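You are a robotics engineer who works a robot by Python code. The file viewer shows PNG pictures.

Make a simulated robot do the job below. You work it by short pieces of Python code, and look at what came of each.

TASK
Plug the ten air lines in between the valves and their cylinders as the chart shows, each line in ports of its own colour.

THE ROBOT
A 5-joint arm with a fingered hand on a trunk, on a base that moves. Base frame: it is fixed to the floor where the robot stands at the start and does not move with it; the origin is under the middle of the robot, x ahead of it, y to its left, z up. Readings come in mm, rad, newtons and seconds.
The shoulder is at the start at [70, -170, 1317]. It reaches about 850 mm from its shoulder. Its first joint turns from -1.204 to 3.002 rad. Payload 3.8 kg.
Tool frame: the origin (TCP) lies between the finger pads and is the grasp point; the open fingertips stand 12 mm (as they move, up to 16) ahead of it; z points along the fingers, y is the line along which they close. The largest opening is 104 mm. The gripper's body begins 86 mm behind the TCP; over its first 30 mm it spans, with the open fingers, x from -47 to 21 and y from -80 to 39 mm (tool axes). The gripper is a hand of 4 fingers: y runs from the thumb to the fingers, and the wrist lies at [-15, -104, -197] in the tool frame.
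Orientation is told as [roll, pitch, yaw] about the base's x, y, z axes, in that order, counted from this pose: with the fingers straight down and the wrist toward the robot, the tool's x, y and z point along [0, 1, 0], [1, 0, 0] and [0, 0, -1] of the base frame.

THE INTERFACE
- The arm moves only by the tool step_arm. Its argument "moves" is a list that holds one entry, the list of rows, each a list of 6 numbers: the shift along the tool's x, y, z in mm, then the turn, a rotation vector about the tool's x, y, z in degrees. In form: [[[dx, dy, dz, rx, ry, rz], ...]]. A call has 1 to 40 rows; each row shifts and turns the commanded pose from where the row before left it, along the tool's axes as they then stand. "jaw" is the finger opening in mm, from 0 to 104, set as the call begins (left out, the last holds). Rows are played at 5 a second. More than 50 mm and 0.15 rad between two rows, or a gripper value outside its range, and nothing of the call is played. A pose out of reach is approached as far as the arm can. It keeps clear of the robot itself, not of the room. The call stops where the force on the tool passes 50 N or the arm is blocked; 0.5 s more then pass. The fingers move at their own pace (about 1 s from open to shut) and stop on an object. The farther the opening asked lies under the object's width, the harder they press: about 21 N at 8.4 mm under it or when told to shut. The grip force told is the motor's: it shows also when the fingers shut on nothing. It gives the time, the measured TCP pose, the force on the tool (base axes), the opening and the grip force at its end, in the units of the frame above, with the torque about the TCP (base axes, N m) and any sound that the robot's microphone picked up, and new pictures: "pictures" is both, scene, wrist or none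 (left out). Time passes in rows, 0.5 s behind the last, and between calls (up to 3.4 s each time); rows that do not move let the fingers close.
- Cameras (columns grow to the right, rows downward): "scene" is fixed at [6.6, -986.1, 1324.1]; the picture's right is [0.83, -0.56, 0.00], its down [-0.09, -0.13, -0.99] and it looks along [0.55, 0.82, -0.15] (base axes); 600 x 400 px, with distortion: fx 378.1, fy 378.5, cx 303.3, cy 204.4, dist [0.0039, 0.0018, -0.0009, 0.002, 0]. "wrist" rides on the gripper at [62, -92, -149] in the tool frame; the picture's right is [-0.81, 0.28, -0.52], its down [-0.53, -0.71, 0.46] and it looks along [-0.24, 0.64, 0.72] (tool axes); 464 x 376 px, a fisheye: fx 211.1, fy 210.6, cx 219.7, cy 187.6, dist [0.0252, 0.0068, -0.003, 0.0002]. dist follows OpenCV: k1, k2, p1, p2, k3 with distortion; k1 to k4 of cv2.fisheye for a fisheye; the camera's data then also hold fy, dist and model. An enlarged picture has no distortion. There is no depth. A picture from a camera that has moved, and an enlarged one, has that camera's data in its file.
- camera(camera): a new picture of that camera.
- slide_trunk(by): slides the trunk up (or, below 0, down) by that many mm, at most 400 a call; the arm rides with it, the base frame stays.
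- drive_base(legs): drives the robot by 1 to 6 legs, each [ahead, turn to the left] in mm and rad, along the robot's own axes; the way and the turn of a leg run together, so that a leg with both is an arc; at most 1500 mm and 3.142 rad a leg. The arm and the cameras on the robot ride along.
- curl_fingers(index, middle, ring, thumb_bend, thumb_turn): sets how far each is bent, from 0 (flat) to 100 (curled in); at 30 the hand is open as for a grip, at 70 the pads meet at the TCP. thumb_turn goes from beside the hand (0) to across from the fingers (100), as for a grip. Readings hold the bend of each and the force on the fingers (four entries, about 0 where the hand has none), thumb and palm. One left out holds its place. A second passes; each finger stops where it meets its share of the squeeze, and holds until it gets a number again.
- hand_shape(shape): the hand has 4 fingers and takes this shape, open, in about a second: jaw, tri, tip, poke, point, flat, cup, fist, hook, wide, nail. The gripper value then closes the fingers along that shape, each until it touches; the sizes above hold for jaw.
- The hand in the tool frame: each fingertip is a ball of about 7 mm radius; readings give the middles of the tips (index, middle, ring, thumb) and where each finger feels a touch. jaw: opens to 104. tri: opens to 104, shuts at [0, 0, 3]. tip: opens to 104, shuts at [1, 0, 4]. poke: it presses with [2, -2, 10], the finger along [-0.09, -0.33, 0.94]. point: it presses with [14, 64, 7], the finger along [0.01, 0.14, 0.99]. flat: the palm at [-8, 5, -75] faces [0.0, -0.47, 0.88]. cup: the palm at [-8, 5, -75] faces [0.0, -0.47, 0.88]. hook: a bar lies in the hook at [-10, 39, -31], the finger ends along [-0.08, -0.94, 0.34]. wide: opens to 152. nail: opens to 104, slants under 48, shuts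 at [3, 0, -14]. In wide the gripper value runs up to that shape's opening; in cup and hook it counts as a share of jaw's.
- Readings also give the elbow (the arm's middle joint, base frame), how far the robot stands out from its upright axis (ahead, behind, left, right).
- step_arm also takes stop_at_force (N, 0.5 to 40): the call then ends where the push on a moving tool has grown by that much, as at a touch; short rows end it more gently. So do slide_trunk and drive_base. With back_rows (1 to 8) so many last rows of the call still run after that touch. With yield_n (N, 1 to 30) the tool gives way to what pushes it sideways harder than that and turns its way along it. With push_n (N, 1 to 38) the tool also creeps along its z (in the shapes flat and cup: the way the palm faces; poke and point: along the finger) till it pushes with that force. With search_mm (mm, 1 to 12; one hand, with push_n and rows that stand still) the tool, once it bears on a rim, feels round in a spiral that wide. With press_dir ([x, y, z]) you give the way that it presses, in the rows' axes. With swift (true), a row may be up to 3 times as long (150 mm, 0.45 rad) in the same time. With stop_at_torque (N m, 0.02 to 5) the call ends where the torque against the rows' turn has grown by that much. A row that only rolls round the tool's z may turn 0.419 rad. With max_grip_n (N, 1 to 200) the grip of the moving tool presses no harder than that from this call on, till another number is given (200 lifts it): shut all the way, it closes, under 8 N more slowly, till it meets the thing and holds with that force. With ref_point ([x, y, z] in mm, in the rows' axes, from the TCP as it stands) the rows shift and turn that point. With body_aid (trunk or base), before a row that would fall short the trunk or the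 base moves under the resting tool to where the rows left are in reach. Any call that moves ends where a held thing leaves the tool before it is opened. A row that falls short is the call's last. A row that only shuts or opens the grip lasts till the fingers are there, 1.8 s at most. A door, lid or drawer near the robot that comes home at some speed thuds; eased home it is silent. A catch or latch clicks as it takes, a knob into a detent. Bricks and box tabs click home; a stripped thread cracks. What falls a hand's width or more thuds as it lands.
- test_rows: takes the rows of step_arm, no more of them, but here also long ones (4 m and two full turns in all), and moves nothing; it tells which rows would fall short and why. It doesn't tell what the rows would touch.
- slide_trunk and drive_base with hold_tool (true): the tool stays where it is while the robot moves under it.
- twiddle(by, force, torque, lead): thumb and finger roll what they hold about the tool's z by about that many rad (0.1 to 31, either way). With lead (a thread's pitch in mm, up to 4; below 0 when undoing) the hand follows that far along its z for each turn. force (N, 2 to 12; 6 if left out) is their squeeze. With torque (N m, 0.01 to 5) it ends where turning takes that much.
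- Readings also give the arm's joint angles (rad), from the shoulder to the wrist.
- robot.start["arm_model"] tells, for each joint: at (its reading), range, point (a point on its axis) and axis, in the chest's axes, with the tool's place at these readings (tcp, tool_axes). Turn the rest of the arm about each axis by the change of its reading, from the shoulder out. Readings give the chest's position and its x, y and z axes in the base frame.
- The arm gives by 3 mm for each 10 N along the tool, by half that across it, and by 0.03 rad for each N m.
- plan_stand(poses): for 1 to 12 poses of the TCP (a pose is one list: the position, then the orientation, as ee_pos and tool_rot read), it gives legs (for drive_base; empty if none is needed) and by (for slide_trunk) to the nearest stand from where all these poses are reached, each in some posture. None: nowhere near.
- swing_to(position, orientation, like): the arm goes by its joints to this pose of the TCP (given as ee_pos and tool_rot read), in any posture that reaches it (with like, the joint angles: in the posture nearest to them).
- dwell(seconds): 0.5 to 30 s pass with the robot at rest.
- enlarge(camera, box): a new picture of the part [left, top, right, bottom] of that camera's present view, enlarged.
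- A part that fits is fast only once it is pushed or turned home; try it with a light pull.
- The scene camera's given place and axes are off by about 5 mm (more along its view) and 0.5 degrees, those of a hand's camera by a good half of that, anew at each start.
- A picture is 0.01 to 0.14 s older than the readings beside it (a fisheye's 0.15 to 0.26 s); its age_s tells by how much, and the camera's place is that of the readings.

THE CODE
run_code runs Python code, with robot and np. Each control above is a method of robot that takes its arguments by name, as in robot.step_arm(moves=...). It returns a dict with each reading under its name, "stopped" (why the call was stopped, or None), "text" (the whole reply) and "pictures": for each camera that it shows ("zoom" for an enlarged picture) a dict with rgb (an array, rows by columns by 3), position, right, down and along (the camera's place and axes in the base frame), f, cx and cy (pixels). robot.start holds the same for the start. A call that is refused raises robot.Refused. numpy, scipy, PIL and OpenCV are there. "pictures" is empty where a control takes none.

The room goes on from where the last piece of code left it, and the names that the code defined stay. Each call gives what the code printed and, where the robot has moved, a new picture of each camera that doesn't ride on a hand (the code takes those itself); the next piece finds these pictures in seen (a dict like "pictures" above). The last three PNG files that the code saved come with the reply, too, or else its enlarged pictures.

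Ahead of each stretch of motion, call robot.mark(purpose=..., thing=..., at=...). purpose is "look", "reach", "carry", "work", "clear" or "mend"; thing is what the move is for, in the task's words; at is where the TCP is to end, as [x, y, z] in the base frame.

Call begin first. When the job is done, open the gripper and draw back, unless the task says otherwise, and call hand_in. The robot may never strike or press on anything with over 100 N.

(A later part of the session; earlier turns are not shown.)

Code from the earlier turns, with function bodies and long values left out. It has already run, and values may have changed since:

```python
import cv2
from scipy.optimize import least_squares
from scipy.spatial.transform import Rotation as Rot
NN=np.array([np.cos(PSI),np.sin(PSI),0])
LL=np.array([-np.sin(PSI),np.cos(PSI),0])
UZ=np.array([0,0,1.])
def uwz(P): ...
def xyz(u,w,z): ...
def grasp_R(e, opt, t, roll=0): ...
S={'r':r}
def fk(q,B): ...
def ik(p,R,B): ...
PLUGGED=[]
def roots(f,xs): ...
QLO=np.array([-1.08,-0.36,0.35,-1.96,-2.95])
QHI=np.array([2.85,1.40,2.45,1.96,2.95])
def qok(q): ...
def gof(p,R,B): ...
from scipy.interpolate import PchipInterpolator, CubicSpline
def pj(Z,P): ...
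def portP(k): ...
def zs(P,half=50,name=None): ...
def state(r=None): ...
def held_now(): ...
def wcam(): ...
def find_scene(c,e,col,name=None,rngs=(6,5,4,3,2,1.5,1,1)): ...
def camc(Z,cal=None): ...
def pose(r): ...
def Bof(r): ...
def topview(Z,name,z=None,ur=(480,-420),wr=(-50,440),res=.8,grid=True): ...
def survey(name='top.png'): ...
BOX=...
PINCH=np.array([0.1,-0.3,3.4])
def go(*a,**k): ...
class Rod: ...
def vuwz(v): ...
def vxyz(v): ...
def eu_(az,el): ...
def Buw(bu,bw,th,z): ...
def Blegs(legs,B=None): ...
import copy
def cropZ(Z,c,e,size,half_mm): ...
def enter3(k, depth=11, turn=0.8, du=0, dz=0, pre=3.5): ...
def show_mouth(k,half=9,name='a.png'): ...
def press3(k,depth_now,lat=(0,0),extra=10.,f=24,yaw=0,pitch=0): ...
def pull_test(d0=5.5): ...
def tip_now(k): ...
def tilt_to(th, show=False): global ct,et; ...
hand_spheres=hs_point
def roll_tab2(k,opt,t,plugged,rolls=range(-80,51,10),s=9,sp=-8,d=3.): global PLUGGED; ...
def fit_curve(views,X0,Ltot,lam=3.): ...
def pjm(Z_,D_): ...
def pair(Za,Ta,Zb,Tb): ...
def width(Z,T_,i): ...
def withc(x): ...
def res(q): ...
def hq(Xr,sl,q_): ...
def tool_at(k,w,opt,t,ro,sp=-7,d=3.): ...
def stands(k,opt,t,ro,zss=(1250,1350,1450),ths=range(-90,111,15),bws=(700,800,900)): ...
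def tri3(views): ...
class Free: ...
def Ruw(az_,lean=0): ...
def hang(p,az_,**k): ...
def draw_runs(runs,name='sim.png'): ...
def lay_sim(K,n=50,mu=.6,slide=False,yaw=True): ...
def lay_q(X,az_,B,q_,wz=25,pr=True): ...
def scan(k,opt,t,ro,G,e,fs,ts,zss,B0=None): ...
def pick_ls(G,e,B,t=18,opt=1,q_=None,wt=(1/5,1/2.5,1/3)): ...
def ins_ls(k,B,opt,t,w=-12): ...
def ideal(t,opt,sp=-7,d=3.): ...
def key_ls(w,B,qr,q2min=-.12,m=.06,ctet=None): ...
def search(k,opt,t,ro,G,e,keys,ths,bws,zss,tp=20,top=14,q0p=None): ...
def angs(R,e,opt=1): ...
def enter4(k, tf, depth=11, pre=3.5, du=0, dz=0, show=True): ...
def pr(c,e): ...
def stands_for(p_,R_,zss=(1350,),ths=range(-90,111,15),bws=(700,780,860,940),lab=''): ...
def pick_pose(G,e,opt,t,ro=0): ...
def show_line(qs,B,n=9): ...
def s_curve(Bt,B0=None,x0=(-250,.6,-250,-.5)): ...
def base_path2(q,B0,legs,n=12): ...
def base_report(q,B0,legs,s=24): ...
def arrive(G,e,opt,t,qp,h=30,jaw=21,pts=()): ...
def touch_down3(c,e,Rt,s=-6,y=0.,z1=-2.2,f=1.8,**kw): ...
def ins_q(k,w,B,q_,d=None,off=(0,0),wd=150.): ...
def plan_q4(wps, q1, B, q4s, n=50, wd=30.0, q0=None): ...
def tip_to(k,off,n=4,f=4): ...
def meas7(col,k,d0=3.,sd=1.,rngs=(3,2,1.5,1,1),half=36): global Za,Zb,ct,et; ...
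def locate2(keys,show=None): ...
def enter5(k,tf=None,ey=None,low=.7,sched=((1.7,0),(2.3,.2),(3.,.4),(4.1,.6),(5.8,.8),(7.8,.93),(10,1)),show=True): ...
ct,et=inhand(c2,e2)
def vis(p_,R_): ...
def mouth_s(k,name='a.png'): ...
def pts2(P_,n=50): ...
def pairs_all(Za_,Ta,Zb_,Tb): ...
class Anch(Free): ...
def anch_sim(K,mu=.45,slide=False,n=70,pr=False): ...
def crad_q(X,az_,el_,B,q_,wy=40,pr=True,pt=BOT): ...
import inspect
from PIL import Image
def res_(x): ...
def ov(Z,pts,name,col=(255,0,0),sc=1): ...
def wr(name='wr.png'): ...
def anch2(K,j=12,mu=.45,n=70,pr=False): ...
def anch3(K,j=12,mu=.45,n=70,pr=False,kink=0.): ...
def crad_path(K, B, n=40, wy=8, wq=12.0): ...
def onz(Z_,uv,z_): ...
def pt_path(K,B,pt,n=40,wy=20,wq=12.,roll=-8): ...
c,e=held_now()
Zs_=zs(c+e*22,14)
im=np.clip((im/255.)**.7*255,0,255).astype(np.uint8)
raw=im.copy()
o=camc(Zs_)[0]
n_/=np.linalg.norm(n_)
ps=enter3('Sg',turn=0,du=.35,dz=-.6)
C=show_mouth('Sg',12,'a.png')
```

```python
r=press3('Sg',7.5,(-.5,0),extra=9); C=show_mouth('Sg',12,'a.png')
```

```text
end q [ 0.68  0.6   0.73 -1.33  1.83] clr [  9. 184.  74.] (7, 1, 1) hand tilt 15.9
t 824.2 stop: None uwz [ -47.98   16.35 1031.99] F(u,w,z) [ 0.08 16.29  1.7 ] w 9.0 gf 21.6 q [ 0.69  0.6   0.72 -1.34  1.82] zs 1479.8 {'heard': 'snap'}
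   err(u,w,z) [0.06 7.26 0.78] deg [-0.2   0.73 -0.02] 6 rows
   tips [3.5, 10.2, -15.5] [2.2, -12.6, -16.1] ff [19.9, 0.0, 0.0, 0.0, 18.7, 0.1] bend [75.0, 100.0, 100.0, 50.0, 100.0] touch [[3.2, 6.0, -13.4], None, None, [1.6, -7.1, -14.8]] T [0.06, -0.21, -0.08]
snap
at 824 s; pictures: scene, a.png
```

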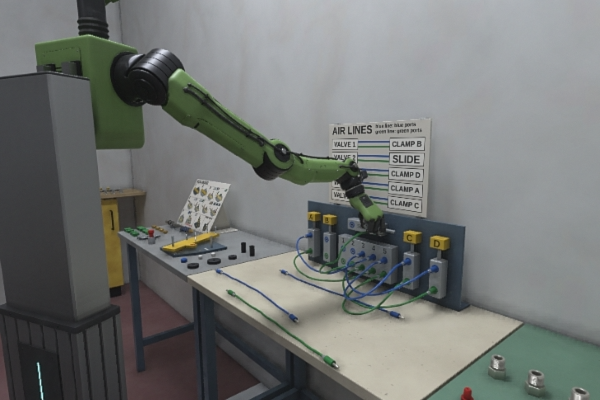

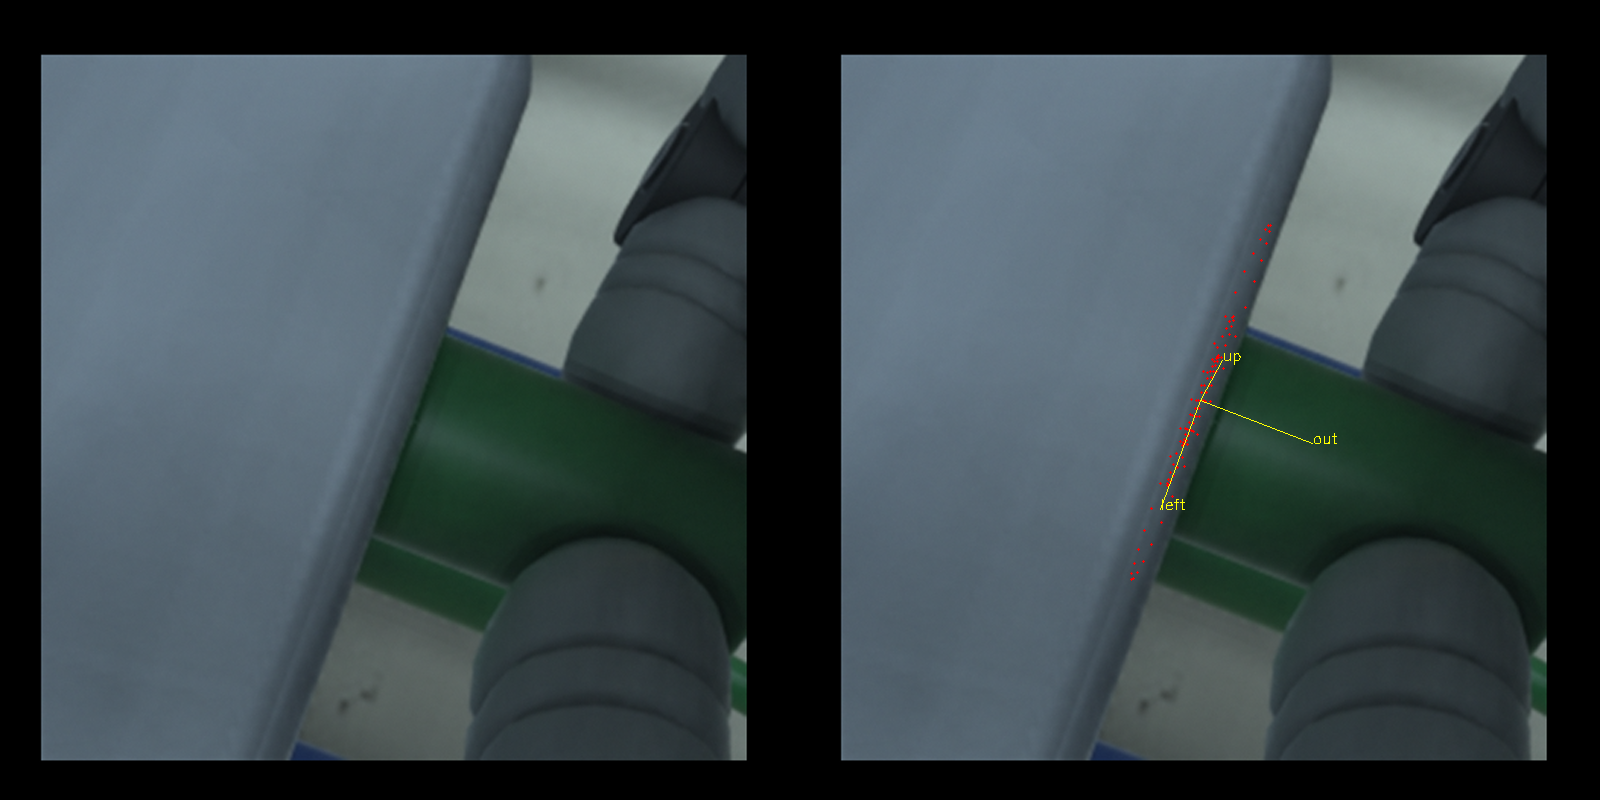

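```python
r=pull_test(); C=show_mouth('Sg',12,'a.png'); Z=zs(xyz(30,120,960),70,'b.png')
```

```text
t 825.1 stop: None uwz [ -48.48   18.98 1032.22] F(u,w,z) [-1.34 -5.79  1.6 ] w 8.8 gf 21.1 q [ 0.62  0.61  0.84 -1.4   1.85] zs 1479.8 {}
   err(u,w,z) [ -0.11 -11.08  -0.19] deg [ 0.31 -0.36  0.28] 3 rows
   tips [3.5, 10.2, -15.5] [3.1, -12.7, -16.3] ff [19.2, 0.1, 0.1, 0.0, 17.8, 0.1] bend [75.0, 100.0, 100.0, 50.0, 100.0] touch [[3.7, 6.0, -14.3], None, None, [2.7, -8.4, -15.4]] T [0.03, 0.08, 0.02]
   locate [] corr(u,w,z) [-0.06 -2.18  2.22] res None read- [-0.3 -0.3 -0.2] fk- [2.4 0.5 2.5]
at 825 s; pictures: scene, a.png, b.png
```

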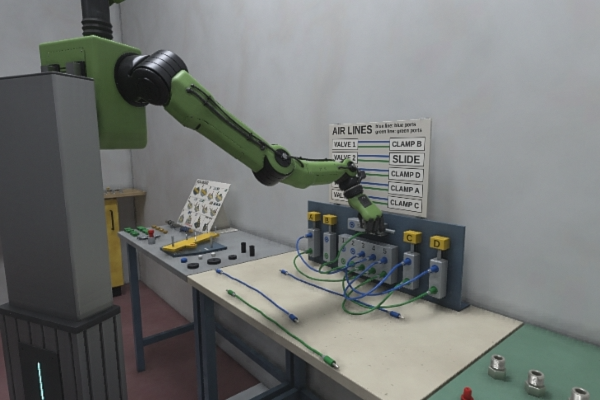

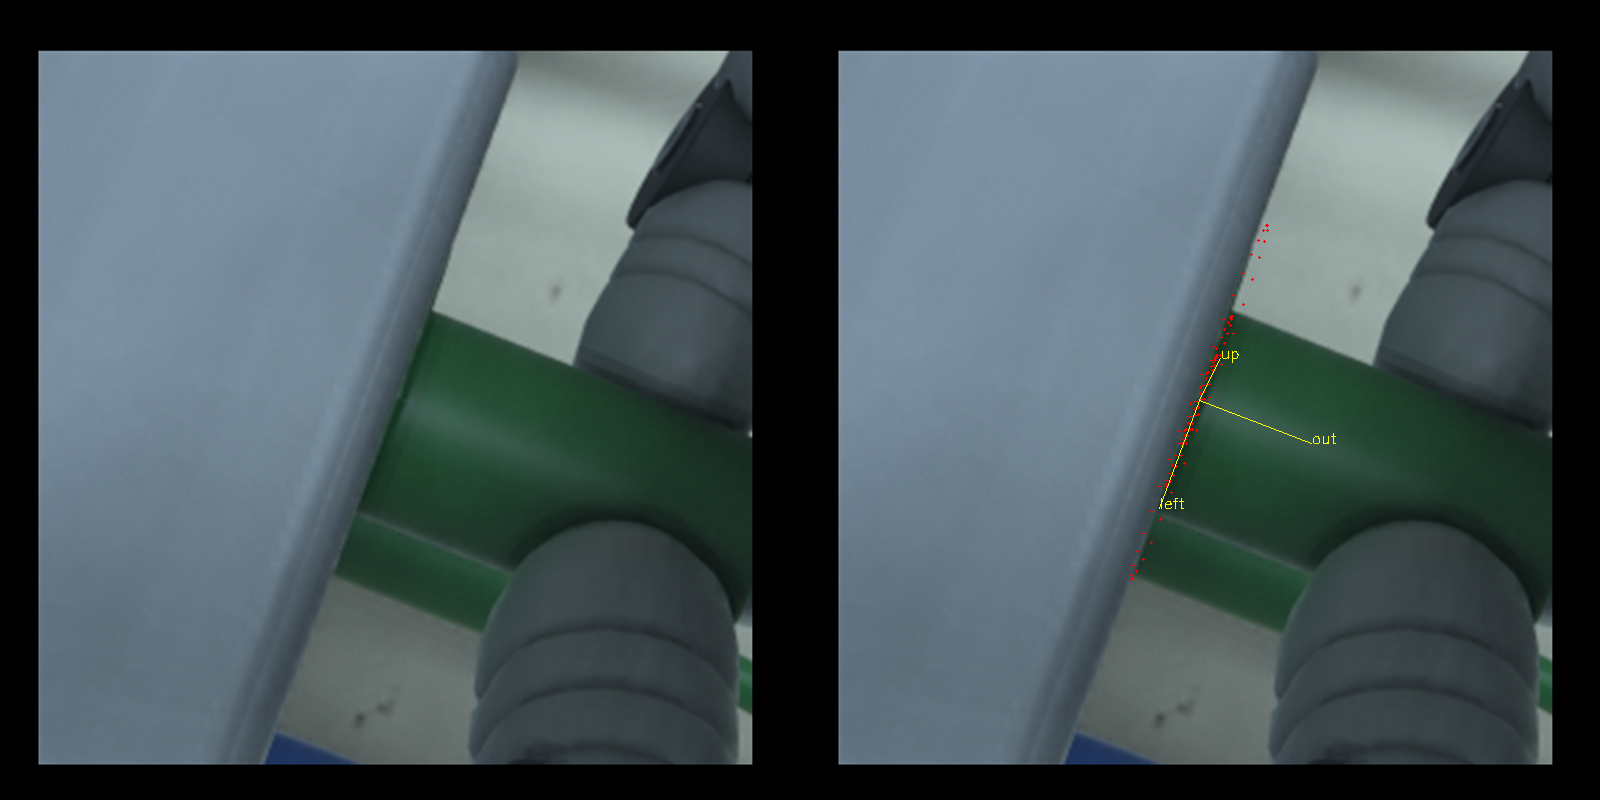

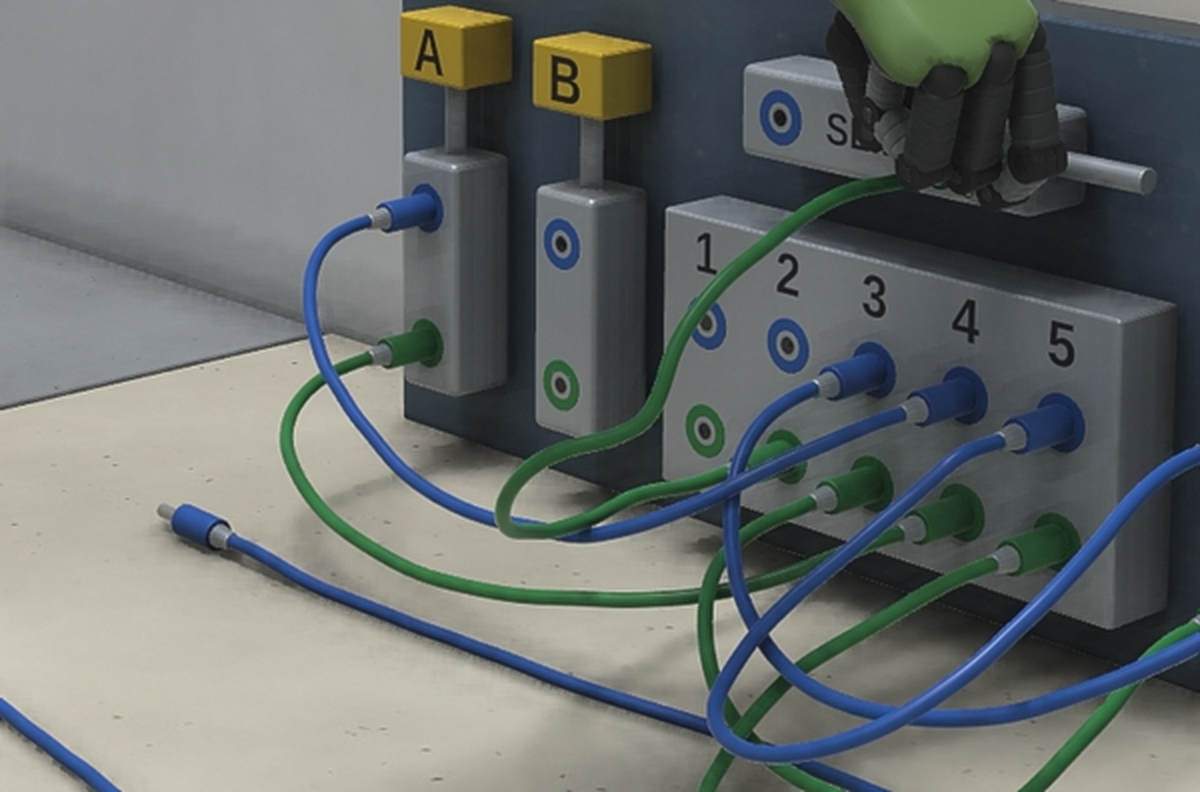

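```python
PLUGGED.append('Sg'); Zs=survey()
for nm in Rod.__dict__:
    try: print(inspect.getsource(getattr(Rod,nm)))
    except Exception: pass
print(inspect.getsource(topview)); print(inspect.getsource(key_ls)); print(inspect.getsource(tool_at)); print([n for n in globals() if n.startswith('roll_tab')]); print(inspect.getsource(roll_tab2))
```

```text
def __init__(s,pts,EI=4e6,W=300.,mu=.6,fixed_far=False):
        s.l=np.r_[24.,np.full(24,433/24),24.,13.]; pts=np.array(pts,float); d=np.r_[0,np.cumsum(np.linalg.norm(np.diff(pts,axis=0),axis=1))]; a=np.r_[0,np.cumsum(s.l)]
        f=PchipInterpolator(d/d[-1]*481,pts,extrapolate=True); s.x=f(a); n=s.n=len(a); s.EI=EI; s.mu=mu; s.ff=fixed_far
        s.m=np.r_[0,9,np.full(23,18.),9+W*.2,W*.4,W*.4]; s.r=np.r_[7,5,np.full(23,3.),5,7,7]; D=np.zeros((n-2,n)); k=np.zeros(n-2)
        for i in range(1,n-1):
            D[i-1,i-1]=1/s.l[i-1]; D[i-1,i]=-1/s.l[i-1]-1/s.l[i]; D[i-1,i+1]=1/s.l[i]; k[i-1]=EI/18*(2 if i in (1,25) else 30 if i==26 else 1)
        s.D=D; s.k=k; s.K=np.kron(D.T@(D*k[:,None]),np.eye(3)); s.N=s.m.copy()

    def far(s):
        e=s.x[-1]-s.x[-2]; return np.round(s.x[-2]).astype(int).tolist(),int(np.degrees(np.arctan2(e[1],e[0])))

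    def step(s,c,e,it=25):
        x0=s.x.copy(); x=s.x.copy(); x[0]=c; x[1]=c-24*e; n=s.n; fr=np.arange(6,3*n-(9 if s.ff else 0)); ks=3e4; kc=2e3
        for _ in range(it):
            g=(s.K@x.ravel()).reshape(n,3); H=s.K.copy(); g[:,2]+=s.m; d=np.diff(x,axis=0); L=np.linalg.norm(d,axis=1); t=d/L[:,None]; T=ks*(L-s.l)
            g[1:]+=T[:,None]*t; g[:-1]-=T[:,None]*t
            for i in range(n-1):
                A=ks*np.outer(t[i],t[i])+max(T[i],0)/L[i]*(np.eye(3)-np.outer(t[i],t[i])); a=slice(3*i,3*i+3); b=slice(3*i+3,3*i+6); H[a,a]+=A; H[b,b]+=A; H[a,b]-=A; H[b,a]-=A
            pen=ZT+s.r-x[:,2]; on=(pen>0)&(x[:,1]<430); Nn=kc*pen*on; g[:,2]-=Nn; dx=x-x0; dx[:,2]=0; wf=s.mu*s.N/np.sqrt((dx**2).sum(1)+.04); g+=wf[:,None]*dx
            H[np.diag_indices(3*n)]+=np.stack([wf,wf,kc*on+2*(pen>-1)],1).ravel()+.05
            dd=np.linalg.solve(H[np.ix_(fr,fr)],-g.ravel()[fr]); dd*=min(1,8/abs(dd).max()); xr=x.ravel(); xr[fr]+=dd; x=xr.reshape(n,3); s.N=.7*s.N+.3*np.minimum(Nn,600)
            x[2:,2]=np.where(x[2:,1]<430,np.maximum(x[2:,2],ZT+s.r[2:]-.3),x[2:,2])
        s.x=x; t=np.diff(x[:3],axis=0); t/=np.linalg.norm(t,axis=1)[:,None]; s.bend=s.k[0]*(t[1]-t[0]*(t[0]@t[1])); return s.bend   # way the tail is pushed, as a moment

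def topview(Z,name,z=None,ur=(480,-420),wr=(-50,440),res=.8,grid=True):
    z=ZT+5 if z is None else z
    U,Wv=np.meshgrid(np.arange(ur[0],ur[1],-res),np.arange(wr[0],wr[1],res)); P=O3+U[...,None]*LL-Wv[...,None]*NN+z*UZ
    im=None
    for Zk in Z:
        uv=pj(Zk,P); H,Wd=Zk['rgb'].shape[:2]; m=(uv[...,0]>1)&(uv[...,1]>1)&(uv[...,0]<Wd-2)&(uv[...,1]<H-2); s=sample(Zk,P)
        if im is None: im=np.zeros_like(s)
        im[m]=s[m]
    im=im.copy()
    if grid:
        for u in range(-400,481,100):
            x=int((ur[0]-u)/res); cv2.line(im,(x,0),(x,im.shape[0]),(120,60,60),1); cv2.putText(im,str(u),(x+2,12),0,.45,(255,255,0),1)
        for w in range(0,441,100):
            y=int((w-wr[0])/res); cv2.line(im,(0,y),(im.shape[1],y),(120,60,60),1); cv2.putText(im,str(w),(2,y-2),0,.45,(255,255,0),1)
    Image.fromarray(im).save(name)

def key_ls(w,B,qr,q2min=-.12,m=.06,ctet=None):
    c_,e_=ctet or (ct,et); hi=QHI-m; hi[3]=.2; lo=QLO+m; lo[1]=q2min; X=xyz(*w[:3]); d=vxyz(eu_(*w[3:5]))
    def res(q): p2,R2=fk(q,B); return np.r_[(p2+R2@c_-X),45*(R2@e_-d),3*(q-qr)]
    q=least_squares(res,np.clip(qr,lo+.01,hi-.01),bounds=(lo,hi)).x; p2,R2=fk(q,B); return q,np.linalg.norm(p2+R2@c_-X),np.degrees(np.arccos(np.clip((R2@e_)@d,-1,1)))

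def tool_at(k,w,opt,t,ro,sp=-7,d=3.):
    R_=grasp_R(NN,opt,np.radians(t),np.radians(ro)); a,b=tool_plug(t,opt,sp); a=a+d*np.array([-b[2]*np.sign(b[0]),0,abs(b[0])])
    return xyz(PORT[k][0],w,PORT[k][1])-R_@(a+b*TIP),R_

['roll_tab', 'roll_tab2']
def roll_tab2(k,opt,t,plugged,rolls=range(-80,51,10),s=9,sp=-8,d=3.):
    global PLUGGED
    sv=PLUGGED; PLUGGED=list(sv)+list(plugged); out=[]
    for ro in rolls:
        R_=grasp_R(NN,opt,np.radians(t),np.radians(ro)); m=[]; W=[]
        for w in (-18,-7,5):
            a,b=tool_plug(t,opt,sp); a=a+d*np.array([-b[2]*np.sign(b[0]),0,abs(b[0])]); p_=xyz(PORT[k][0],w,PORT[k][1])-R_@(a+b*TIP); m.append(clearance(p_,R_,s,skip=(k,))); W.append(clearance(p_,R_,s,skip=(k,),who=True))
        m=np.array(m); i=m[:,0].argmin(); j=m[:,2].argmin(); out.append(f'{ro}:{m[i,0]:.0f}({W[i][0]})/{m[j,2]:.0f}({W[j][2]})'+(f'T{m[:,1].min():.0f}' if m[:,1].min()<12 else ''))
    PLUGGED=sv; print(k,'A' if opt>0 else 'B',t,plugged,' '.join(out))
at 825 s; pictures: top.png
```

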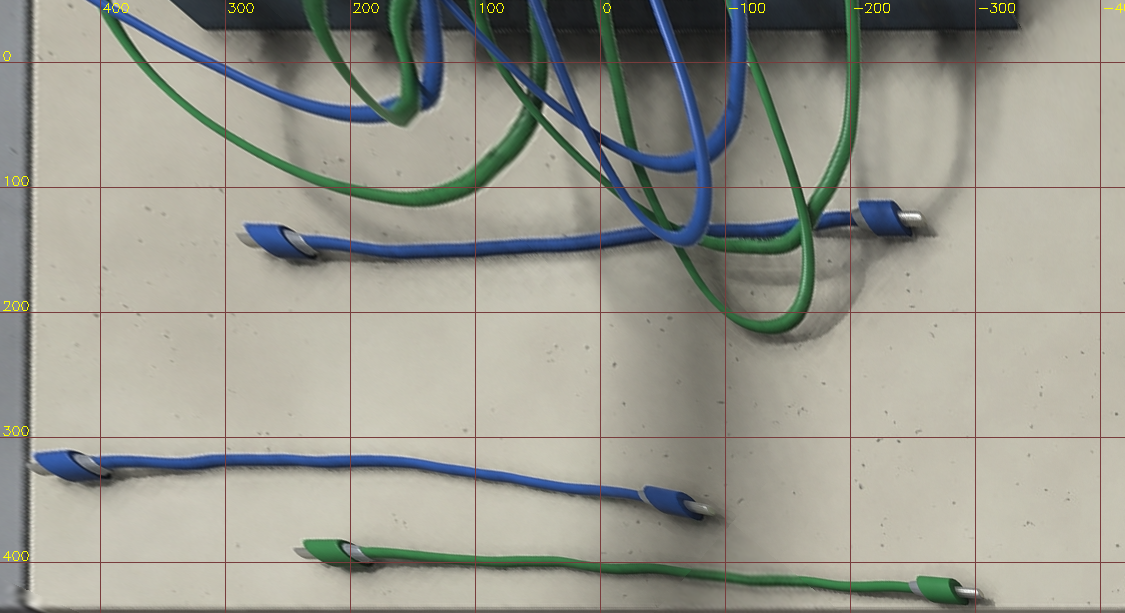

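```python
for t_ in (15,20,25): roll_tab2('1g',1,t_,[],rolls=range(-40,21,10))
for t_ in (10,15,20): roll_tab2('Bg',1,t_,['1g'],rolls=range(-40,41,10))
for t_ in (10,15,20): roll_tab2('2b',1,t_,['1g','Bg'],rolls=range(-40,21,10))
for t_ in (10,15): roll_tab2('Sb',1,t_,['1g','Bg','2b'],rolls=range(-40,31,10))
for t_ in (10,15,20): roll_tab2('1b',1,t_,['1g','Bg','2b','Sb'],rolls=range(-40,21,10))
for t_ in (10,15,20): roll_tab2('Bb',1,t_,['1g','Bg','2b','Sb','1b'],rolls=range(-40,41,10))
print(hand_spheres(9).round(0).tolist()); print(BOX)
```

```text
1g A 15 [] -40:-22(27)/-20(27) -30:-21(27)/-1(27) -20:-14(27)/11(1) -10:-7(27)/7(1) 0:-17(27)/4(2) 10:-2(27)/-2(2) 20:12(1)/-6(2)
1g A 20 [] -40:-9(27)/-21(27) -30:-9(27)/0(27) -20:-8(27)/11(1) -10:-3(27)/7(1) 0:-8(27)/4(2) 10:2(27)/-2(2) 20:12(1)/-6(3)
1g A 25 [] -40:5(27)/-21(27) -30:5(27)/0(27) -20:6(27)/11(1) -10:8(27)/7(1) 0:5(27)/4(2) 10:12(27)/-2(2) 20:12(1)/-7(3)
Bg A 10 ['1g'] -40:12(5)/-13(24) -30:5(27)/-17(24) -20:1(27)/-8(24) -10:-10(27)/7(24) 0:-20(27)/20(10) 10:-5(27)/30(3) 20:1(27)/25(3) 30:1(27)/23(4) 40:1(27)/16(4)
Bg A 15 ['1g'] -40:12(1)/-5(24) -30:12(1)/-9(24) -20:13(1)/-2(24) -10:-10(27)/10(24) 0:-17(27)/21(10) 10:-2(27)/30(3) 20:11(27)/25(3) 30:12(27)/23(4) 40:10(27)/16(4)
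Bg A 20 ['1g'] -40:12(1)/3(24) -30:12(1)/-0(24) -20:13(1)/4(24) -10:-4(27)/13(10) 0:-8(27)/22(10) 10:2(27)/30(3) 20:13(6)/25(3) 30:13(6)/23(4) 40:13(1)/16(4)
2b A 10 ['1g', 'Bg'] -40:1(27)/18(26) -30:-15(27)/16(1) -20:-16(27)/11(1) -10:1(27)/7(1) 0:1(27)/4(2) 10:1(27)/-2(2) 20:1(27)/-6(2)
2b A 15 ['1g', 'Bg'] -40:4(27)/21(7) -30:-13(27)/16(1) -20:-14(27)/11(1) -10:10(27)/7(1) 0:12(1)/4(2) 10:12(1)/-2(2) 20:12(1)/-6(2)
2b A 20 ['1g', 'Bg'] -40:6(27)/20(7) -30:-7(27)/16(1) -20:-6(27)/11(1) -10:12(1)/7(1) 0:12(1)/4(2) 10:12(1)/-2(2) 20:12(1)/-6(3)
Sb A 10 ['1g', 'Bg', '2b'] -40:1(27)/73(7) -30:1(27)/70(1) -20:1(27)/66(2) -10:1(27)/59(3) 0:1(27)/51(3) 10:1(27)/45(3) 20:1(27)/41(3) 30:1(27)/37(4)
Sb A 15 ['1g', 'Bg', '2b'] -40:12(1)/73(7) -30:12(1)/70(1) -20:12(1)/66(2) -10:12(1)/59(3) 0:12(1)/51(3) 10:12(1)/45(3) 20:12(1)/41(3) 30:12(1)/37(4)
1b A 10 ['1g', 'Bg', '2b', 'Sb'] -40:-24(27)/11(27) -30:-31(27)/16(1) -20:-13(27)/11(1) -10:1(27)/7(1) 0:1(27)/4(2) 10:1(27)/-2(2) 20:1(27)/-6(2)
1b A 15 ['1g', 'Bg', '2b', 'Sb'] -40:-10(27)/13(27) -30:-22(27)/16(1) -20:-12(27)/11(1) -10:12(1)/7(1) 0:12(1)/4(2) 10:12(1)/-2(2) 20:12(1)/-6(2)
1b A 20 ['1g', 'Bg', '2b', 'Sb'] -40:-3(27)/14(27) -30:-9(27)/16(1) -20:-6(27)/11(1) -10:12(1)/7(1) 0:12(1)/4(2) 10:12(1)/-2(2) 20:12(1)/-6(3)
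Bb A 10 ['1g', 'Bg', '2b', 'Sb', '1b'] -40:12(5)/1(10) -30:5(27)/13(9) -20:1(27)/22(9) -10:1(27)/32(9) 0:1(27)/41(8) 10:1(27)/39(3) 20:1(27)/32(3) 30:1(27)/27(3) 40:1(27)/25(3)
Bb A 15 ['1g', 'Bg', '2b', 'Sb', '1b'] -40:12(1)/2(10) -30:12(1)/13(9) -20:13(1)/21(9) -10:13(6)/32(9) 0:13(6)/40(8) 10:13(6)/39(3) 20:13(6)/32(3) 30:13(6)/27(3) 40:13(1)/25(3)
Bb A 20 ['1g', 'Bg', '2b', 'Sb', '1b'] -40:12(1)/3(10) -30:12(1)/13(9) -20:13(1)/21(9) -10:13(6)/31(9) 0:13(6)/40(8) 10:13(6)/39(3) 20:13(6)/32(3) 30:13(6)/27(3) 40:13(1)/26(4)
[[3.0, 10.0, -14.0, 7.0], [4.0, 27.0, -15.0, 8.0], [4.0, 35.0, -26.0, 7.0], [5.0, 42.0, -36.0, 8.0], [8.0, 36.0, -58.0, 10.0], [12.0, 29.0, -80.0, 11.0], [3.0, -12.0, -15.0, 8.0], [3.0, -34.0, -21.0, 9.0], [3.0, -40.0, -38.0, 10.0], [3.0, -46.0, -55.0, 12.0], [3.0, -45.0, -80.0, 18.0], [-9.0, -4.0, -47.0, 7.0], [-11.0, 4.0, -31.0, 8.0], [-12.0, 19.0, -32.0, 8.0], [-14.0, 32.0, -33.0, 9.0], [-25.0, -7.0, -55.0, 7.0], [-27.0, 1.0, -39.0, 8.0], [-30.0, 15.0, -39.0, 8.0], [-33.0, 28.0, -39.0, 9.0], [-35.0, 29.0, -60.0, 10.0], [-36.0, 28.0, -85.0, 11.0], [-30.0, 0.0, -92.0, 17.0], [-30.0, -30.0, -105.0, 17.0], [5.0, 0.0, -92.0, 17.0], [-13.0, -40.0, -112.0, 34.0], [-15.0, -70.0, -152.0, 36.0], [-15.0, -104.0, -197.0, 48.0], [65.0, -100.0, -158.0, 20.0], [38.0, -92.0, -160.0, 14.0]]
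[(-120, 120, 882, 1004, 0), (-72, 72, 1026, 1068, 0), (-125, -70, 1041, 1054, -12), (-330, 330, 800, 1420, -37), (250, 290, 885, 995, 0), (160, 200, 885, 995, 0), (-200, -160, 885, 995, 0), (-290, -250, 885, 995, 0), (245, 295, 1025, 1062, 0), (155, 205, 1025, 1062, 0), (-205, -155, 1025, 1062, 0), (-295, -245, 1025, 1062, 0), (263, 277, 990, 1030, -12), (173, 187, 990, 1030, -12), (-187, -173, 990, 1030, -12), (-277, -263, 990, 1030, -12)]
at 825 s; pictures: none, as the robot has not moved
```

```python
c=xyz(217,392,856.1); e=vxyz(eu_(-6,0)); c,e,_=find_scene(c,e,'g',name='a.png'); print(np.degrees(np.arctan2(*vuwz(e)[1::-1])))
cL,eL=c,e; G=c+UZ-6*e
keys=[(250,380,1000,-5,25),(270,370,1200,-10,60),(290,360,1380,-20,88),(380,250,1380,-90,88),(260,170,1230,-130,55),(150,110,1050,-110,20)]
for ro in (-20,-10,0):
    print('roll',ro); search('1g',1,23,ro,G,e,keys,range(-20,81,10),(720,800,880),(1400,1476),tp=20,top=6)
```

```text
fit c [453.81  94.69 856.03] uwz [205.19 394.49 856.03] e(u,w,z) [1.0, -0.015, -0.015] n [64] med 0.09 sd [0.33 0.85 0.33 0.4  0.34]
-0.8440056273464459
roll -20
4279.4 1400 720 80 108 [-0.04  0.8   0.98 -1.72  2.62] [ 78. 164. 147. 292. 254.  91.] [ 14.  17. -19.] [-0.91  0.54  2.09 -0.84  1.69]
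5974.3 1400 720 70 239 [-0.17  0.84  1.08 -1.61  2.58] [ 71. 192. 200. 339. 292. 120.] [ -2.   8. -21.] [-1.05  0.62  2.11 -0.91  1.79]
roll -10
1064.7 1400 720 80 22 [ 0.13  0.75  0.97 -1.72  2.62] [ 57.  93.  75. 158.  99.   2.] [ 18.  20. -15.] [-0.68  0.39  2.04 -0.94  1.47]
1923.5 1400 720 70 139 [-0.    0.77  1.14 -1.67  2.57] [ 52. 123. 129. 190. 154.  34.] [ 16.  20. -15.] [-0.88  0.48  2.07 -0.73  1.44]
4805.2 1476 720 70 243 [-0.06  0.75  0.77 -1.26  2.61] [ 37. 148. 200. 340. 242.  41.] [ 19.  21. -16.] [-0.95  0.48  1.66 -0.24  1.42]
8599.3 1400 720 60 266 [-0.07  0.81  1.17 -1.53  2.49] [ 43. 145. 248. 455. 353. 116.] [ 11.  16. -17.] [-1.05  0.67  2.04 -0.6   1.55]
15205.4 1476 720 80 108 [ 0.07  0.72  0.67 -1.37  2.67] [ 87. 266. 377. 514. 426. 267.] [-102.   -3.   33.] [ 0.33  0.17  0.38 -1.93  2.92]
18323.2 1400 800 70 225 [ 0.18  0.86  0.6  -1.26  2.41] [ 83. 249. 370. 507. 457. 326.] [-122.    8.   33.] [ 0.32  0.35  0.38 -1.93  2.92]
roll 0
273.5 1400 720 80 -58 [ 0.29  0.69  0.91 -1.66  2.63] [40. 45. 15. 78. 52.  1.] [ 21.  22. -13.] [-0.46  0.27  1.95 -1.    1.29]
2652.6 1400 720 70 51 [ 0.16  0.69  1.13 -1.67  2.57] [ 35.  72.  87. 267. 211.  46.] [ 19.  22. -11.] [-0.65  0.29  2.03 -0.83  1.19]
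3188.2 1400 800 60 234 [ 0.31  0.79  0.7  -1.24  2.3 ] [ 15.  68. 107. 251. 274.  71.] [  8.  18. -11.] [-0.9   0.75  1.95 -0.59  1.65]
3844.7 1476 720 70 120 [ 0.1   0.67  0.85 -1.35  2.61] [ 28.  80. 136. 345. 216.   1.] [ 20.  22. -12.] [-0.72  0.31  1.73 -0.48  1.23]
4751.6 1400 720 60 166 [ 0.08  0.71  1.22 -1.59  2.48] [ 27.  98. 150. 347. 277.  82.] [ 16.  22. -10.] [-0.83  0.4   2.05 -0.65  1.21]
5830.5 1476 720 60 248 [ 0.05  0.7   0.88 -1.22  2.5 ] [ 18.  98. 191. 413. 271.  25.] [ 16.  22. -10.] [-0.86  0.43  1.67 -0.24  1.24]
at 825 s; pictures: a.png
```

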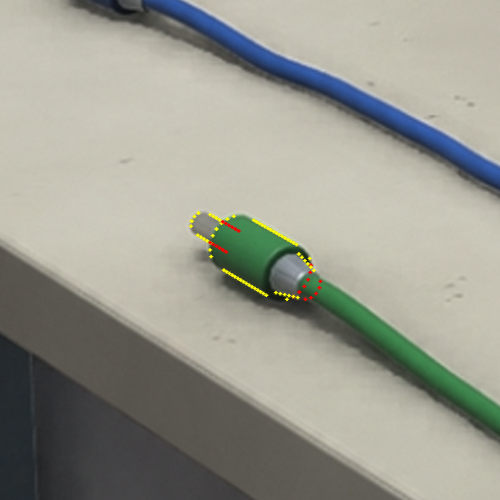

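```python
B=Bof(S['r'])
for dz in (0,-100,-180):
    qp,an,co=pick_ls(G,e,B+[0,0,0,dz],20,1); print('pick here',dz,qp,an)
keys=[(330,390,1030,0,25),(500,380,1200,-3,45),(470,235,1220,-38,48),(330,145,1200,-78,48),(180,110,1080,-105,30)]
for ro in (-10,0):
    print('roll',ro); search('1g',1,22,ro,G,e,keys,range(20,81,10),(700,750,800,860),(1250,1320,1400,1476),tp=18,top=9)
```

```text
pick here 0 [-0.48  0.09  1.64 -0.44  0.68] [ 0.56 20.13 -0.14]
pick here -100 [-0.58  0.14  2.06 -0.76  0.72] [ 0.38 20.09 -0.11]
pick here -180 [-0.6   0.19  2.35 -1.03  0.78] [-0.22 19.95  0.07]
roll -10
code455:4: RuntimeWarning: invalid value encountered in arcsin
  b=R@np.array([opt*1.,0,0]); tt=np.degrees(np.arctan2(b[2],-R[2,2])); d_=R@tool_plug(tt,opt)[1]; y=np.degrees(np.arctan2(np.cross(e,d_)[2],e@d_)); return np.array([y,tt-t,np.degrees(np.arcsin(R[2,1]))])
68.7 1400 750 80 40 [ 0.2   0.78  0.8  -1.6   2.55] [51. 10.  0.  0.  3.] [ 13.  17. -15.] [-0.69  0.48  2.04 -0.98  1.59]
75.4 1400 750 70 154 [ 0.08  0.79  0.97 -1.56  2.5 ] [46. 11.  6. 27.  3.] [ 12.  17. -15.] [-0.88  0.58  2.06 -0.79  1.57]
79.5 1400 700 80 9 [ 0.11  0.73  1.05 -1.79  2.63] [52. 10.  0.  0.  6.] [ 20.  20. -16.] [-0.64  0.31  2.06 -0.98  1.35]
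81.0 1476 700 80 85 [ 0.05  0.69  0.77 -1.47  2.68] [47. 23.  1.  0.  0.] [ 21.  20. -17.] [-0.74  0.32  1.78 -0.62  1.37]
109.0 1320 750 80 -13 [ 0.26  0.83  1.02 -1.87  2.48] [59.  0.  0.  0. 38.] [ 11.  18. -12.] [-0.57  0.5   2.27 -1.32  1.59]
112.4 1320 750 70 94 [ 0.16  0.83  1.2  -1.85  2.43] [57.  0.  0. 33. 28.] [ 10.  17. -12.] [-0.77  0.58  2.34 -1.16  1.58]
116.1 1400 700 70 126 [-0.02  0.75  1.22 -1.74  2.58] [51. 31. 13. 28. 16.] [ 19.  20. -15.] [-0.85  0.39  2.09 -0.77  1.31]
124.6 1320 800 80 29 [ 0.33  0.89  0.77 -1.67  2.4 ] [59.  1.  0.  0. 50.] [ 4. 16. -9.] [-0.7   0.73  2.25 -1.28  1.91]
184.4 1250 800 80 -2 [ 0.38  0.95  0.95 -1.87  2.33] [71.  3.  0.  0. 63.] [-4. 14. -5.] [-0.46  0.66  2.42 -1.74  1.84]
roll 0
24.2 1400 750 70 61 [ 0.25  0.71  0.96 -1.57  2.5 ] [24.  3.  0.  0.  1.] [ 16.  20. -11.] [-0.63  0.37  2.02 -0.9   1.29]
24.5 1320 800 80 -43 [ 0.5   0.83  0.71 -1.61  2.42] [31.  0.  0.  0.  0.] [ 8. 18. -8.] [-0.45  0.55  2.16 -1.33  1.63]
28.4 1250 800 80 -66 [ 0.55  0.88  0.88 -1.82  2.36] [36.  0.  0.  0.  6.] [ 6. 18. -5.] [-0.33  0.57  2.33 -1.6   1.62]
28.6 1400 800 60 233 [ 0.33  0.78  0.68 -1.24  2.28] [12.  3.  0. 25. 16.] [  7.  17. -11.] [-0.88  0.74  1.96 -0.65  1.62]
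31.9 1320 750 80 -84 [ 0.42  0.77  0.95 -1.81  2.51] [32.  0.  0.  0.  0.] [ 15.  19. -11.] [-0.35  0.36  2.16 -1.35  1.38]
33.1 1400 750 80 -41 [ 0.37  0.73  0.73 -1.55  2.56] [30.  6.  0.  0.  0.] [ 16.  19. -13.] [-0.46  0.35  1.95 -1.05  1.4 ]
37.5 1476 700 70 105 [ 0.07  0.65  0.95 -1.43  2.63] [27. 15.  0.  0.  0.] [ 22.  22. -12.] [-0.7   0.25  1.76 -0.52  1.12]
40.0 1400 750 60 177 [ 0.18  0.72  1.05 -1.5   2.4 ] [17.  2.  0. 33. 11.] [ 13.  19. -10.] [-0.81  0.49  2.04 -0.71  1.31]
42.7 1400 700 70 41 [ 0.14  0.67  1.2  -1.73  2.58] [28.  4.  0. 19.  6.] [ 22.  22. -11.] [-0.64  0.21  2.04 -0.86  1.08]
at 825 s; pictures: none, as the robot has not moved
```

```python
B0=Bof(S['r'])
for ro in (-10,-5):
  for turn in (.5,.6,.7):
    p_,R_=tool_at('1g',-12,1,23,ro)
    for f_ in roots(lambda f:gof(p_,R_,Blegs([(f,turn)],B0)),np.arange(-200,301,25.)):
        B_=Blegs([(f_,turn)],B0); print(ro,turn,round(f_),np.round(uwz(np.r_[B_[:2],0])[:2]),ik(p_,R_,B_)[0])
def lay_sim(K,x0,mu=.4,n=60,pr=10,free=True):
    # K rows u,w,z,az,el ; with free, the plug takes the direction of its hose
    ro=copy.deepcopy(x0); ro.mu=mu; K=np.array(K,float); d=np.r_[0,np.cumsum(np.linalg.norm(np.diff(K[:,:3],axis=0),axis=1))]; f=PchipInterpolator(d/d[-1],K); sh=[]
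    for i,s_ in enumerate(np.linspace(0,1,n)):
        k=f(s_); e_=eu_(k[3],k[4]); m=ro.step(k[:3],e_,it=22); sh.append(ro.x.copy())
        if pr and (i%(n//pr)==0 or i==n-1):
            up=np.array([0,0,1.])-e_*e_[2]; up/=np.linalg.norm(up); sd=np.cross(up,e_); print('  ',np.round(k).astype(int).tolist(),'M up,side',np.round([m@up/1e3,m@sd/1e3]),'far',ro.far())
    return sh
L10=Rod([(205,394,856),(100,399,852),(-50,407,852),(-274,423,856)],EI=2.4e6,mu=.4)
K=[(205,394,856,0,0),(205,385,900,-3,5),(200,345,1060,-12,35),(310,351,1060,-8,30),(418,392,1060,0,30),(520,370,1200,-5,50),(470,235,1220,-42,52),(330,145,1200,-80,50),(185,110,1080,-100,28),(110,90,970,-95,8),(92,50,910,-90,0)]
sh=lay_sim(K,L10,pr=20); draw_runs([('a',sh[::4]+[sh[-1]])])
```

```text
-10 0.5 165 [322. 637.] [-0.35  0.74  1.18 -1.36  2.72]
-10 0.6 73 [264. 707.] [-0.11  0.74  0.84 -1.27  2.62]
-5 0.5 86 [270. 695.] [-0.1   0.72  0.97 -1.28  2.59]
-5 0.6 25 [231. 741.] [ 0.07  0.74  0.65 -1.16  2.54]
   [205, 394, 856, 0, 0] M up,side [-4.  2.] far ([-275, 423, 856], 175)
   [205, 379, 924, -4, 9] M up,side [-12.   1.] far ([-265, 422, 856], 175)
   [202, 358, 1009, -9, 24] M up,side [-13.  -0.] far ([-235, 419, 856], 172)
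   [200, 345, 1059, -12, 35] M up,side [-10.  -1.] far ([-210, 416, 856], 170)
   [247, 347, 1060, -10, 32] M up,side [-12.  -1.] far ([-165, 409, 856], 171)
   [326, 354, 1060, -7, 30] M up,side [-14.  -0.] far ([-89, 400, 856], 173)
   [392, 385, 1060, -1, 30] M up,side [-14.   0.] far ([-26, 397, 856], 178)
   [445, 391, 1074, 0, 32] M up,side [-13.   0.] far ([36, 396, 856], 179)
   [495, 384, 1143, -2, 42] M up,side [-12.  -0.] far ([128, 394, 858], 178)
   [520, 371, 1199, -5, 50] M up,side [-10.  -0.] far ([196, 391, 860], 176)
   [507, 322, 1213, -17, 51] M up,side [-10.  -1.] far ([203, 388, 861], 169)
   [477, 247, 1220, -38, 52] M up,side [-11.  -3.] far ([206, 384, 862], 156)
   [435, 200, 1218, -55, 52] M up,side [-14.  -2.] far ([206, 382, 860], 146)
   [373, 163, 1209, -71, 51] M up,side [-18.   0.] far ([205, 380, 858], 135)
   [315, 140, 1195, -83, 49] M up,side [-21.   3.] far ([203, 379, 856], 126)
   [261, 126, 1159, -92, 43] M up,side [-25.   9.] far ([203, 379, 856], 121)
   [210, 116, 1108, -99, 33] M up,side [-27.  20.] far ([202, 381, 856], 121)
   [166, 106, 1058, -100, 24] M up,side [-28.  20.] far ([198, 407, 856], 133)
   [126, 97, 1002, -97, 13] M up,side [-28.  17.] far ([216, 450, 843], 120)
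   [101, 78, 946, -93, 5] M up,side [-7. 26.] far ([219, 447, 827], 119)
   [92, 50, 910, -90, 0] M up,side [39. 18.] far ([268, 458, 813], 60)
at 825 s; pictures: sim.png
```

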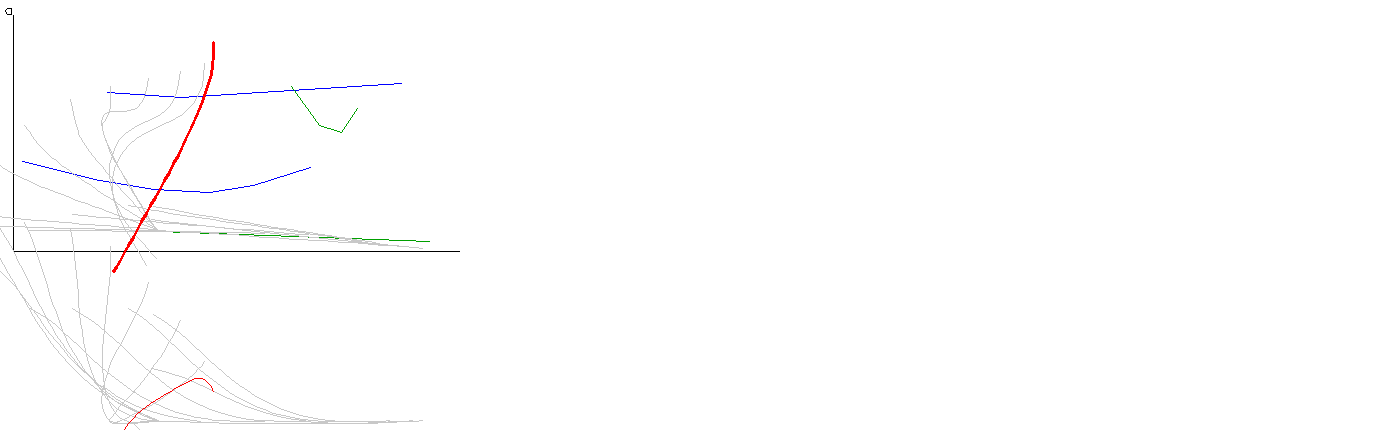

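```python
print(QLO,QHI,ins_ls('1g',B0,1,22),ins_ls('1g',B0-[0,0,0,100],1,22))
rng=np.random.default_rng(0)
def key_ms(w,B,ce,n=14):
    best=[]
    for i in range(n):
        q0=np.array([rng.uniform(-.3,1.5),rng.uniform(0,1.2),rng.uniform(.8,2.3),rng.uniform(-1.8,0),rng.uniform(0,2.8)]); q,d_,a_=key_ls(w,B,q0,ctet=ce); q,d_,a_=key_ls(w,B,q,ctet=ce); best.append((d_+a_,q))
    best.sort(key=lambda x:x[0]); return best[0]
ce=ideal(15,1)
for zz in (1330,1400):
  for ro in (-8,):
    for turn in (.5,.6,.7,.8,.9,1.0):
      p_,R_=tool_at('1g',-12,1,23,ro); Bz=np.r_[B0[:3],zz]
      for f_ in roots(lambda f:gof(p_,R_,Blegs([(f,turn)],Bz)),np.arange(-300,201,25.)):
        B_=Blegs([(f_,turn)],Bz); q=ik(p_,R_,B_)[0]; h=key_ms((400,255,1375,0,89),B_,ce); print(zz,ro,turn,round(f_),np.round(uwz(np.r_[B_[:2],0])[:2]),q,'hang',round(h[0]),h[1])
h=key_ms((400,255,1375,0,89),B0,ce); print(h); h=key_ms((400,255,1375,0,89),B0-[0,0,0,100],ce); print(h)
```

```text
[-1.08 -0.36  0.35 -1.96 -2.95] [2.85 1.4  2.45 1.96 2.95] [] [(23, [0.56, 0.41, 0.97, -1.34, 2.06])]
1330 -8 0.5 -26 [196. 778.] [ 0.16  0.85  1.12 -1.64  2.35] hang 76 [ 0.16  1.34  2.39 -0.96  2.89]
1330 -8 0.6 -75 [161. 812.] [ 0.26  0.88  0.88 -1.55  2.33] hang 55 [ 0.19  1.34  2.39 -1.32  2.89]
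1330 -8 0.7 -114 [132. 834.] [ 0.35  0.92  0.65 -1.44  2.33] hang 36 [ 0.26  1.29  2.39 -1.63  2.89]
1400 -8 0.5 24 [229. 741.] [ 0.02  0.8   1.08 -1.51  2.47] hang 123 [-0.06  1.31  2.05  0.2   2.89]
1400 -8 0.6 -30 [193. 780.] [ 0.15  0.82  0.81 -1.4   2.44] hang 112 [ 0.02  1.34  2.39 -1.34  2.89]
1400 -8 0.7 -69 [164. 804.] [ 0.25  0.85  0.54 -1.28  2.42] hang 88 [ 0.33  1.03  2.39 -1.9   2.77]
(np.float64(76.61869948919521), array([ 0.53, -0.12,  2.39, -1.9 ,  1.23]))
(np.float64(72.5151363394837), array([ 0.74, -0.12,  2.39, -1.9 ,  1.23]))
at 825 s; pictures: none, as the robot has not moved
```

```python
def pick_stands(G,az_,t,ths,bws,zss,roll=0,us=np.arange(-800,801,50.),pr=True,q5neg=True):
    R_=grasp_R(vxyz(eu_(az_,0)),1,np.radians(t),np.radians(roll)); p_=G-R_@PINCH; out=[]
    for zz in zss:
        for bw in bws:
            for th in ths:
                for bu in roots(lambda u:gof(p_,R_,Buw(u,bw,th,zz)),us):
                    for q in ik(p_,R_,Buw(bu,bw,th,zz)):
                        if qok(q) and q[1]>-.12 and min(np.hypot(bu-a_,bw-385) for a_ in (428,500,-434,-500))>355: out.append((zz,bw,th,round(bu),np.round(q,2)))
    if pr:
        print('az',az_,'t',t,len(out))
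        for o in out[::max(1,len(out)//8)]: print('   ',*o)
    return out
for az_ in (130,150,165,180):
    pick_stands(xyz(-200,370,857),az_,12,range(-60,171,15),(700,760),(1330,1476))
```

```text
az 130 t 12 5
    1330 700 135 -733 [-0.97  1.29  1.08  0.68  1.4 ]
    1330 700 150 -782 [-0.91  1.1   0.61  0.98  1.42]
    1330 760 120 -620 [-1.04  1.38  1.29  0.63  1.25]
    1330 760 135 -701 [-0.98  1.22  0.9   0.86  1.32]
    1476 700 150 -259 [-1.    0.17  0.55  1.14  0.49]
az 150 t 12 1
    1330 700 150 -718 [-1.05  1.1   0.72  1.11  1.13]
az 165 t 12 0
az 180 t 12 0
at 825 s; pictures: none, as the robot has not moved
```

```python
def pick_any(G,az_,t,n=40,roll=0):
    R_=grasp_R(vxyz(eu_(az_,0)),1,np.radians(t),np.radians(roll)); out=[]; lo=np.r_[QLO+.03,-700,695,-60,1150]; lo[1]=-.12; hi=np.r_[QHI-.03,700,1100,200,1480]
    def res(x): p,R=fk(x[:5],Buw(*x[5:])); return np.r_[p+R@PINCH-G,np.degrees(Rot.from_matrix(R@R_.T).as_rotvec())]
    for i in range(n):
        x0=lo+(hi-lo)*rng.uniform(.05,.95,9); x0[4]=rng.choice([-2.4,2.4,0]); s_=least_squares(res,x0,bounds=(lo,hi),x_scale=[.01]*5+[5,5,1,5],max_nfev=80); out.append((np.sqrt(2*s_.cost),s_.x))
    out.sort(key=lambda x:x[0]); seen_=set()
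    for c_,x in out:
        key=(np.sign(x[3]),round(x[4]/1.5))
        if key not in seen_ and c_<15: seen_.add(key); print('   ',az_,round(c_,1),np.round(x[:5],2),np.round(x[5:]))
for az_ in (120,140,160,180,200): pick_any(xyz(-200,370,857),az_,12)
```

```text
    120 0.0 [-1.04  0.95  0.95  0.82  1.07] [-503.  824.  126. 1398.]
    120 0.0 [-0.99  0.36  0.39  1.28  0.66] [-264.  791.  138. 1439.]
    120 4.5 [ 0.92 -0.12  0.38 -1.93 -2.6 ] [ 211.  695.  -32. 1322.]
    140 0.0 [-1.05  1.06  1.04  0.78  1.11] [-648.  696.  142. 1382.]
    140 0.0 [ 0.51 -0.12  0.75 -1.93 -2.64] [  53.  707.  -14. 1426.]
    140 0.0 [-1.04  0.43  0.45  1.28  0.68] [-414.  765.  156. 1421.]
    140 12.3 [ 0.99  0.62  0.38 -1.93  2.92] [ 436.  695.   -6. 1229.]
    160 0.0 [ 0.24 -0.12  1.03 -1.93 -2.62] [ -90.  695.    8. 1467.]
    160 0.0 [ 0.75  0.47  0.52 -1.93  2.92] [ 359.  695.   -5. 1322.]
    160 0.8 [-1.05  0.4   0.38  1.35  0.64] [-513.  695.  175. 1407.]
    160 0.9 [-1.05  0.56  0.38  1.37  0.75] [-582.  695.  172. 1385.]
    180 0.0 [ 0.65  0.64  0.68 -1.92  2.62] [ 392.  739.    4. 1291.]
    180 0.0 [ 0.15 -0.    1.1  -1.93 -2.8 ] [ -91.  707.   22. 1480.]
    180 11.7 [-1.05  0.07  0.38  1.24  0.16] [-382.  695.  184. 1445.]
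    200 0.0 [ 0.76  0.8   0.38 -1.74  2.5 ] [ 294.  925.   27. 1269.]
    200 0.0 [ 0.68  0.08  0.56 -1.91 -2.9 ] [-248.  880.   40. 1396.]
    200 0.0 [ 0.81  1.09  0.38 -1.7   2.11] [ 490.  808.   21. 1151.]
at 825 s; pictures: none, as the robot has not moved
```

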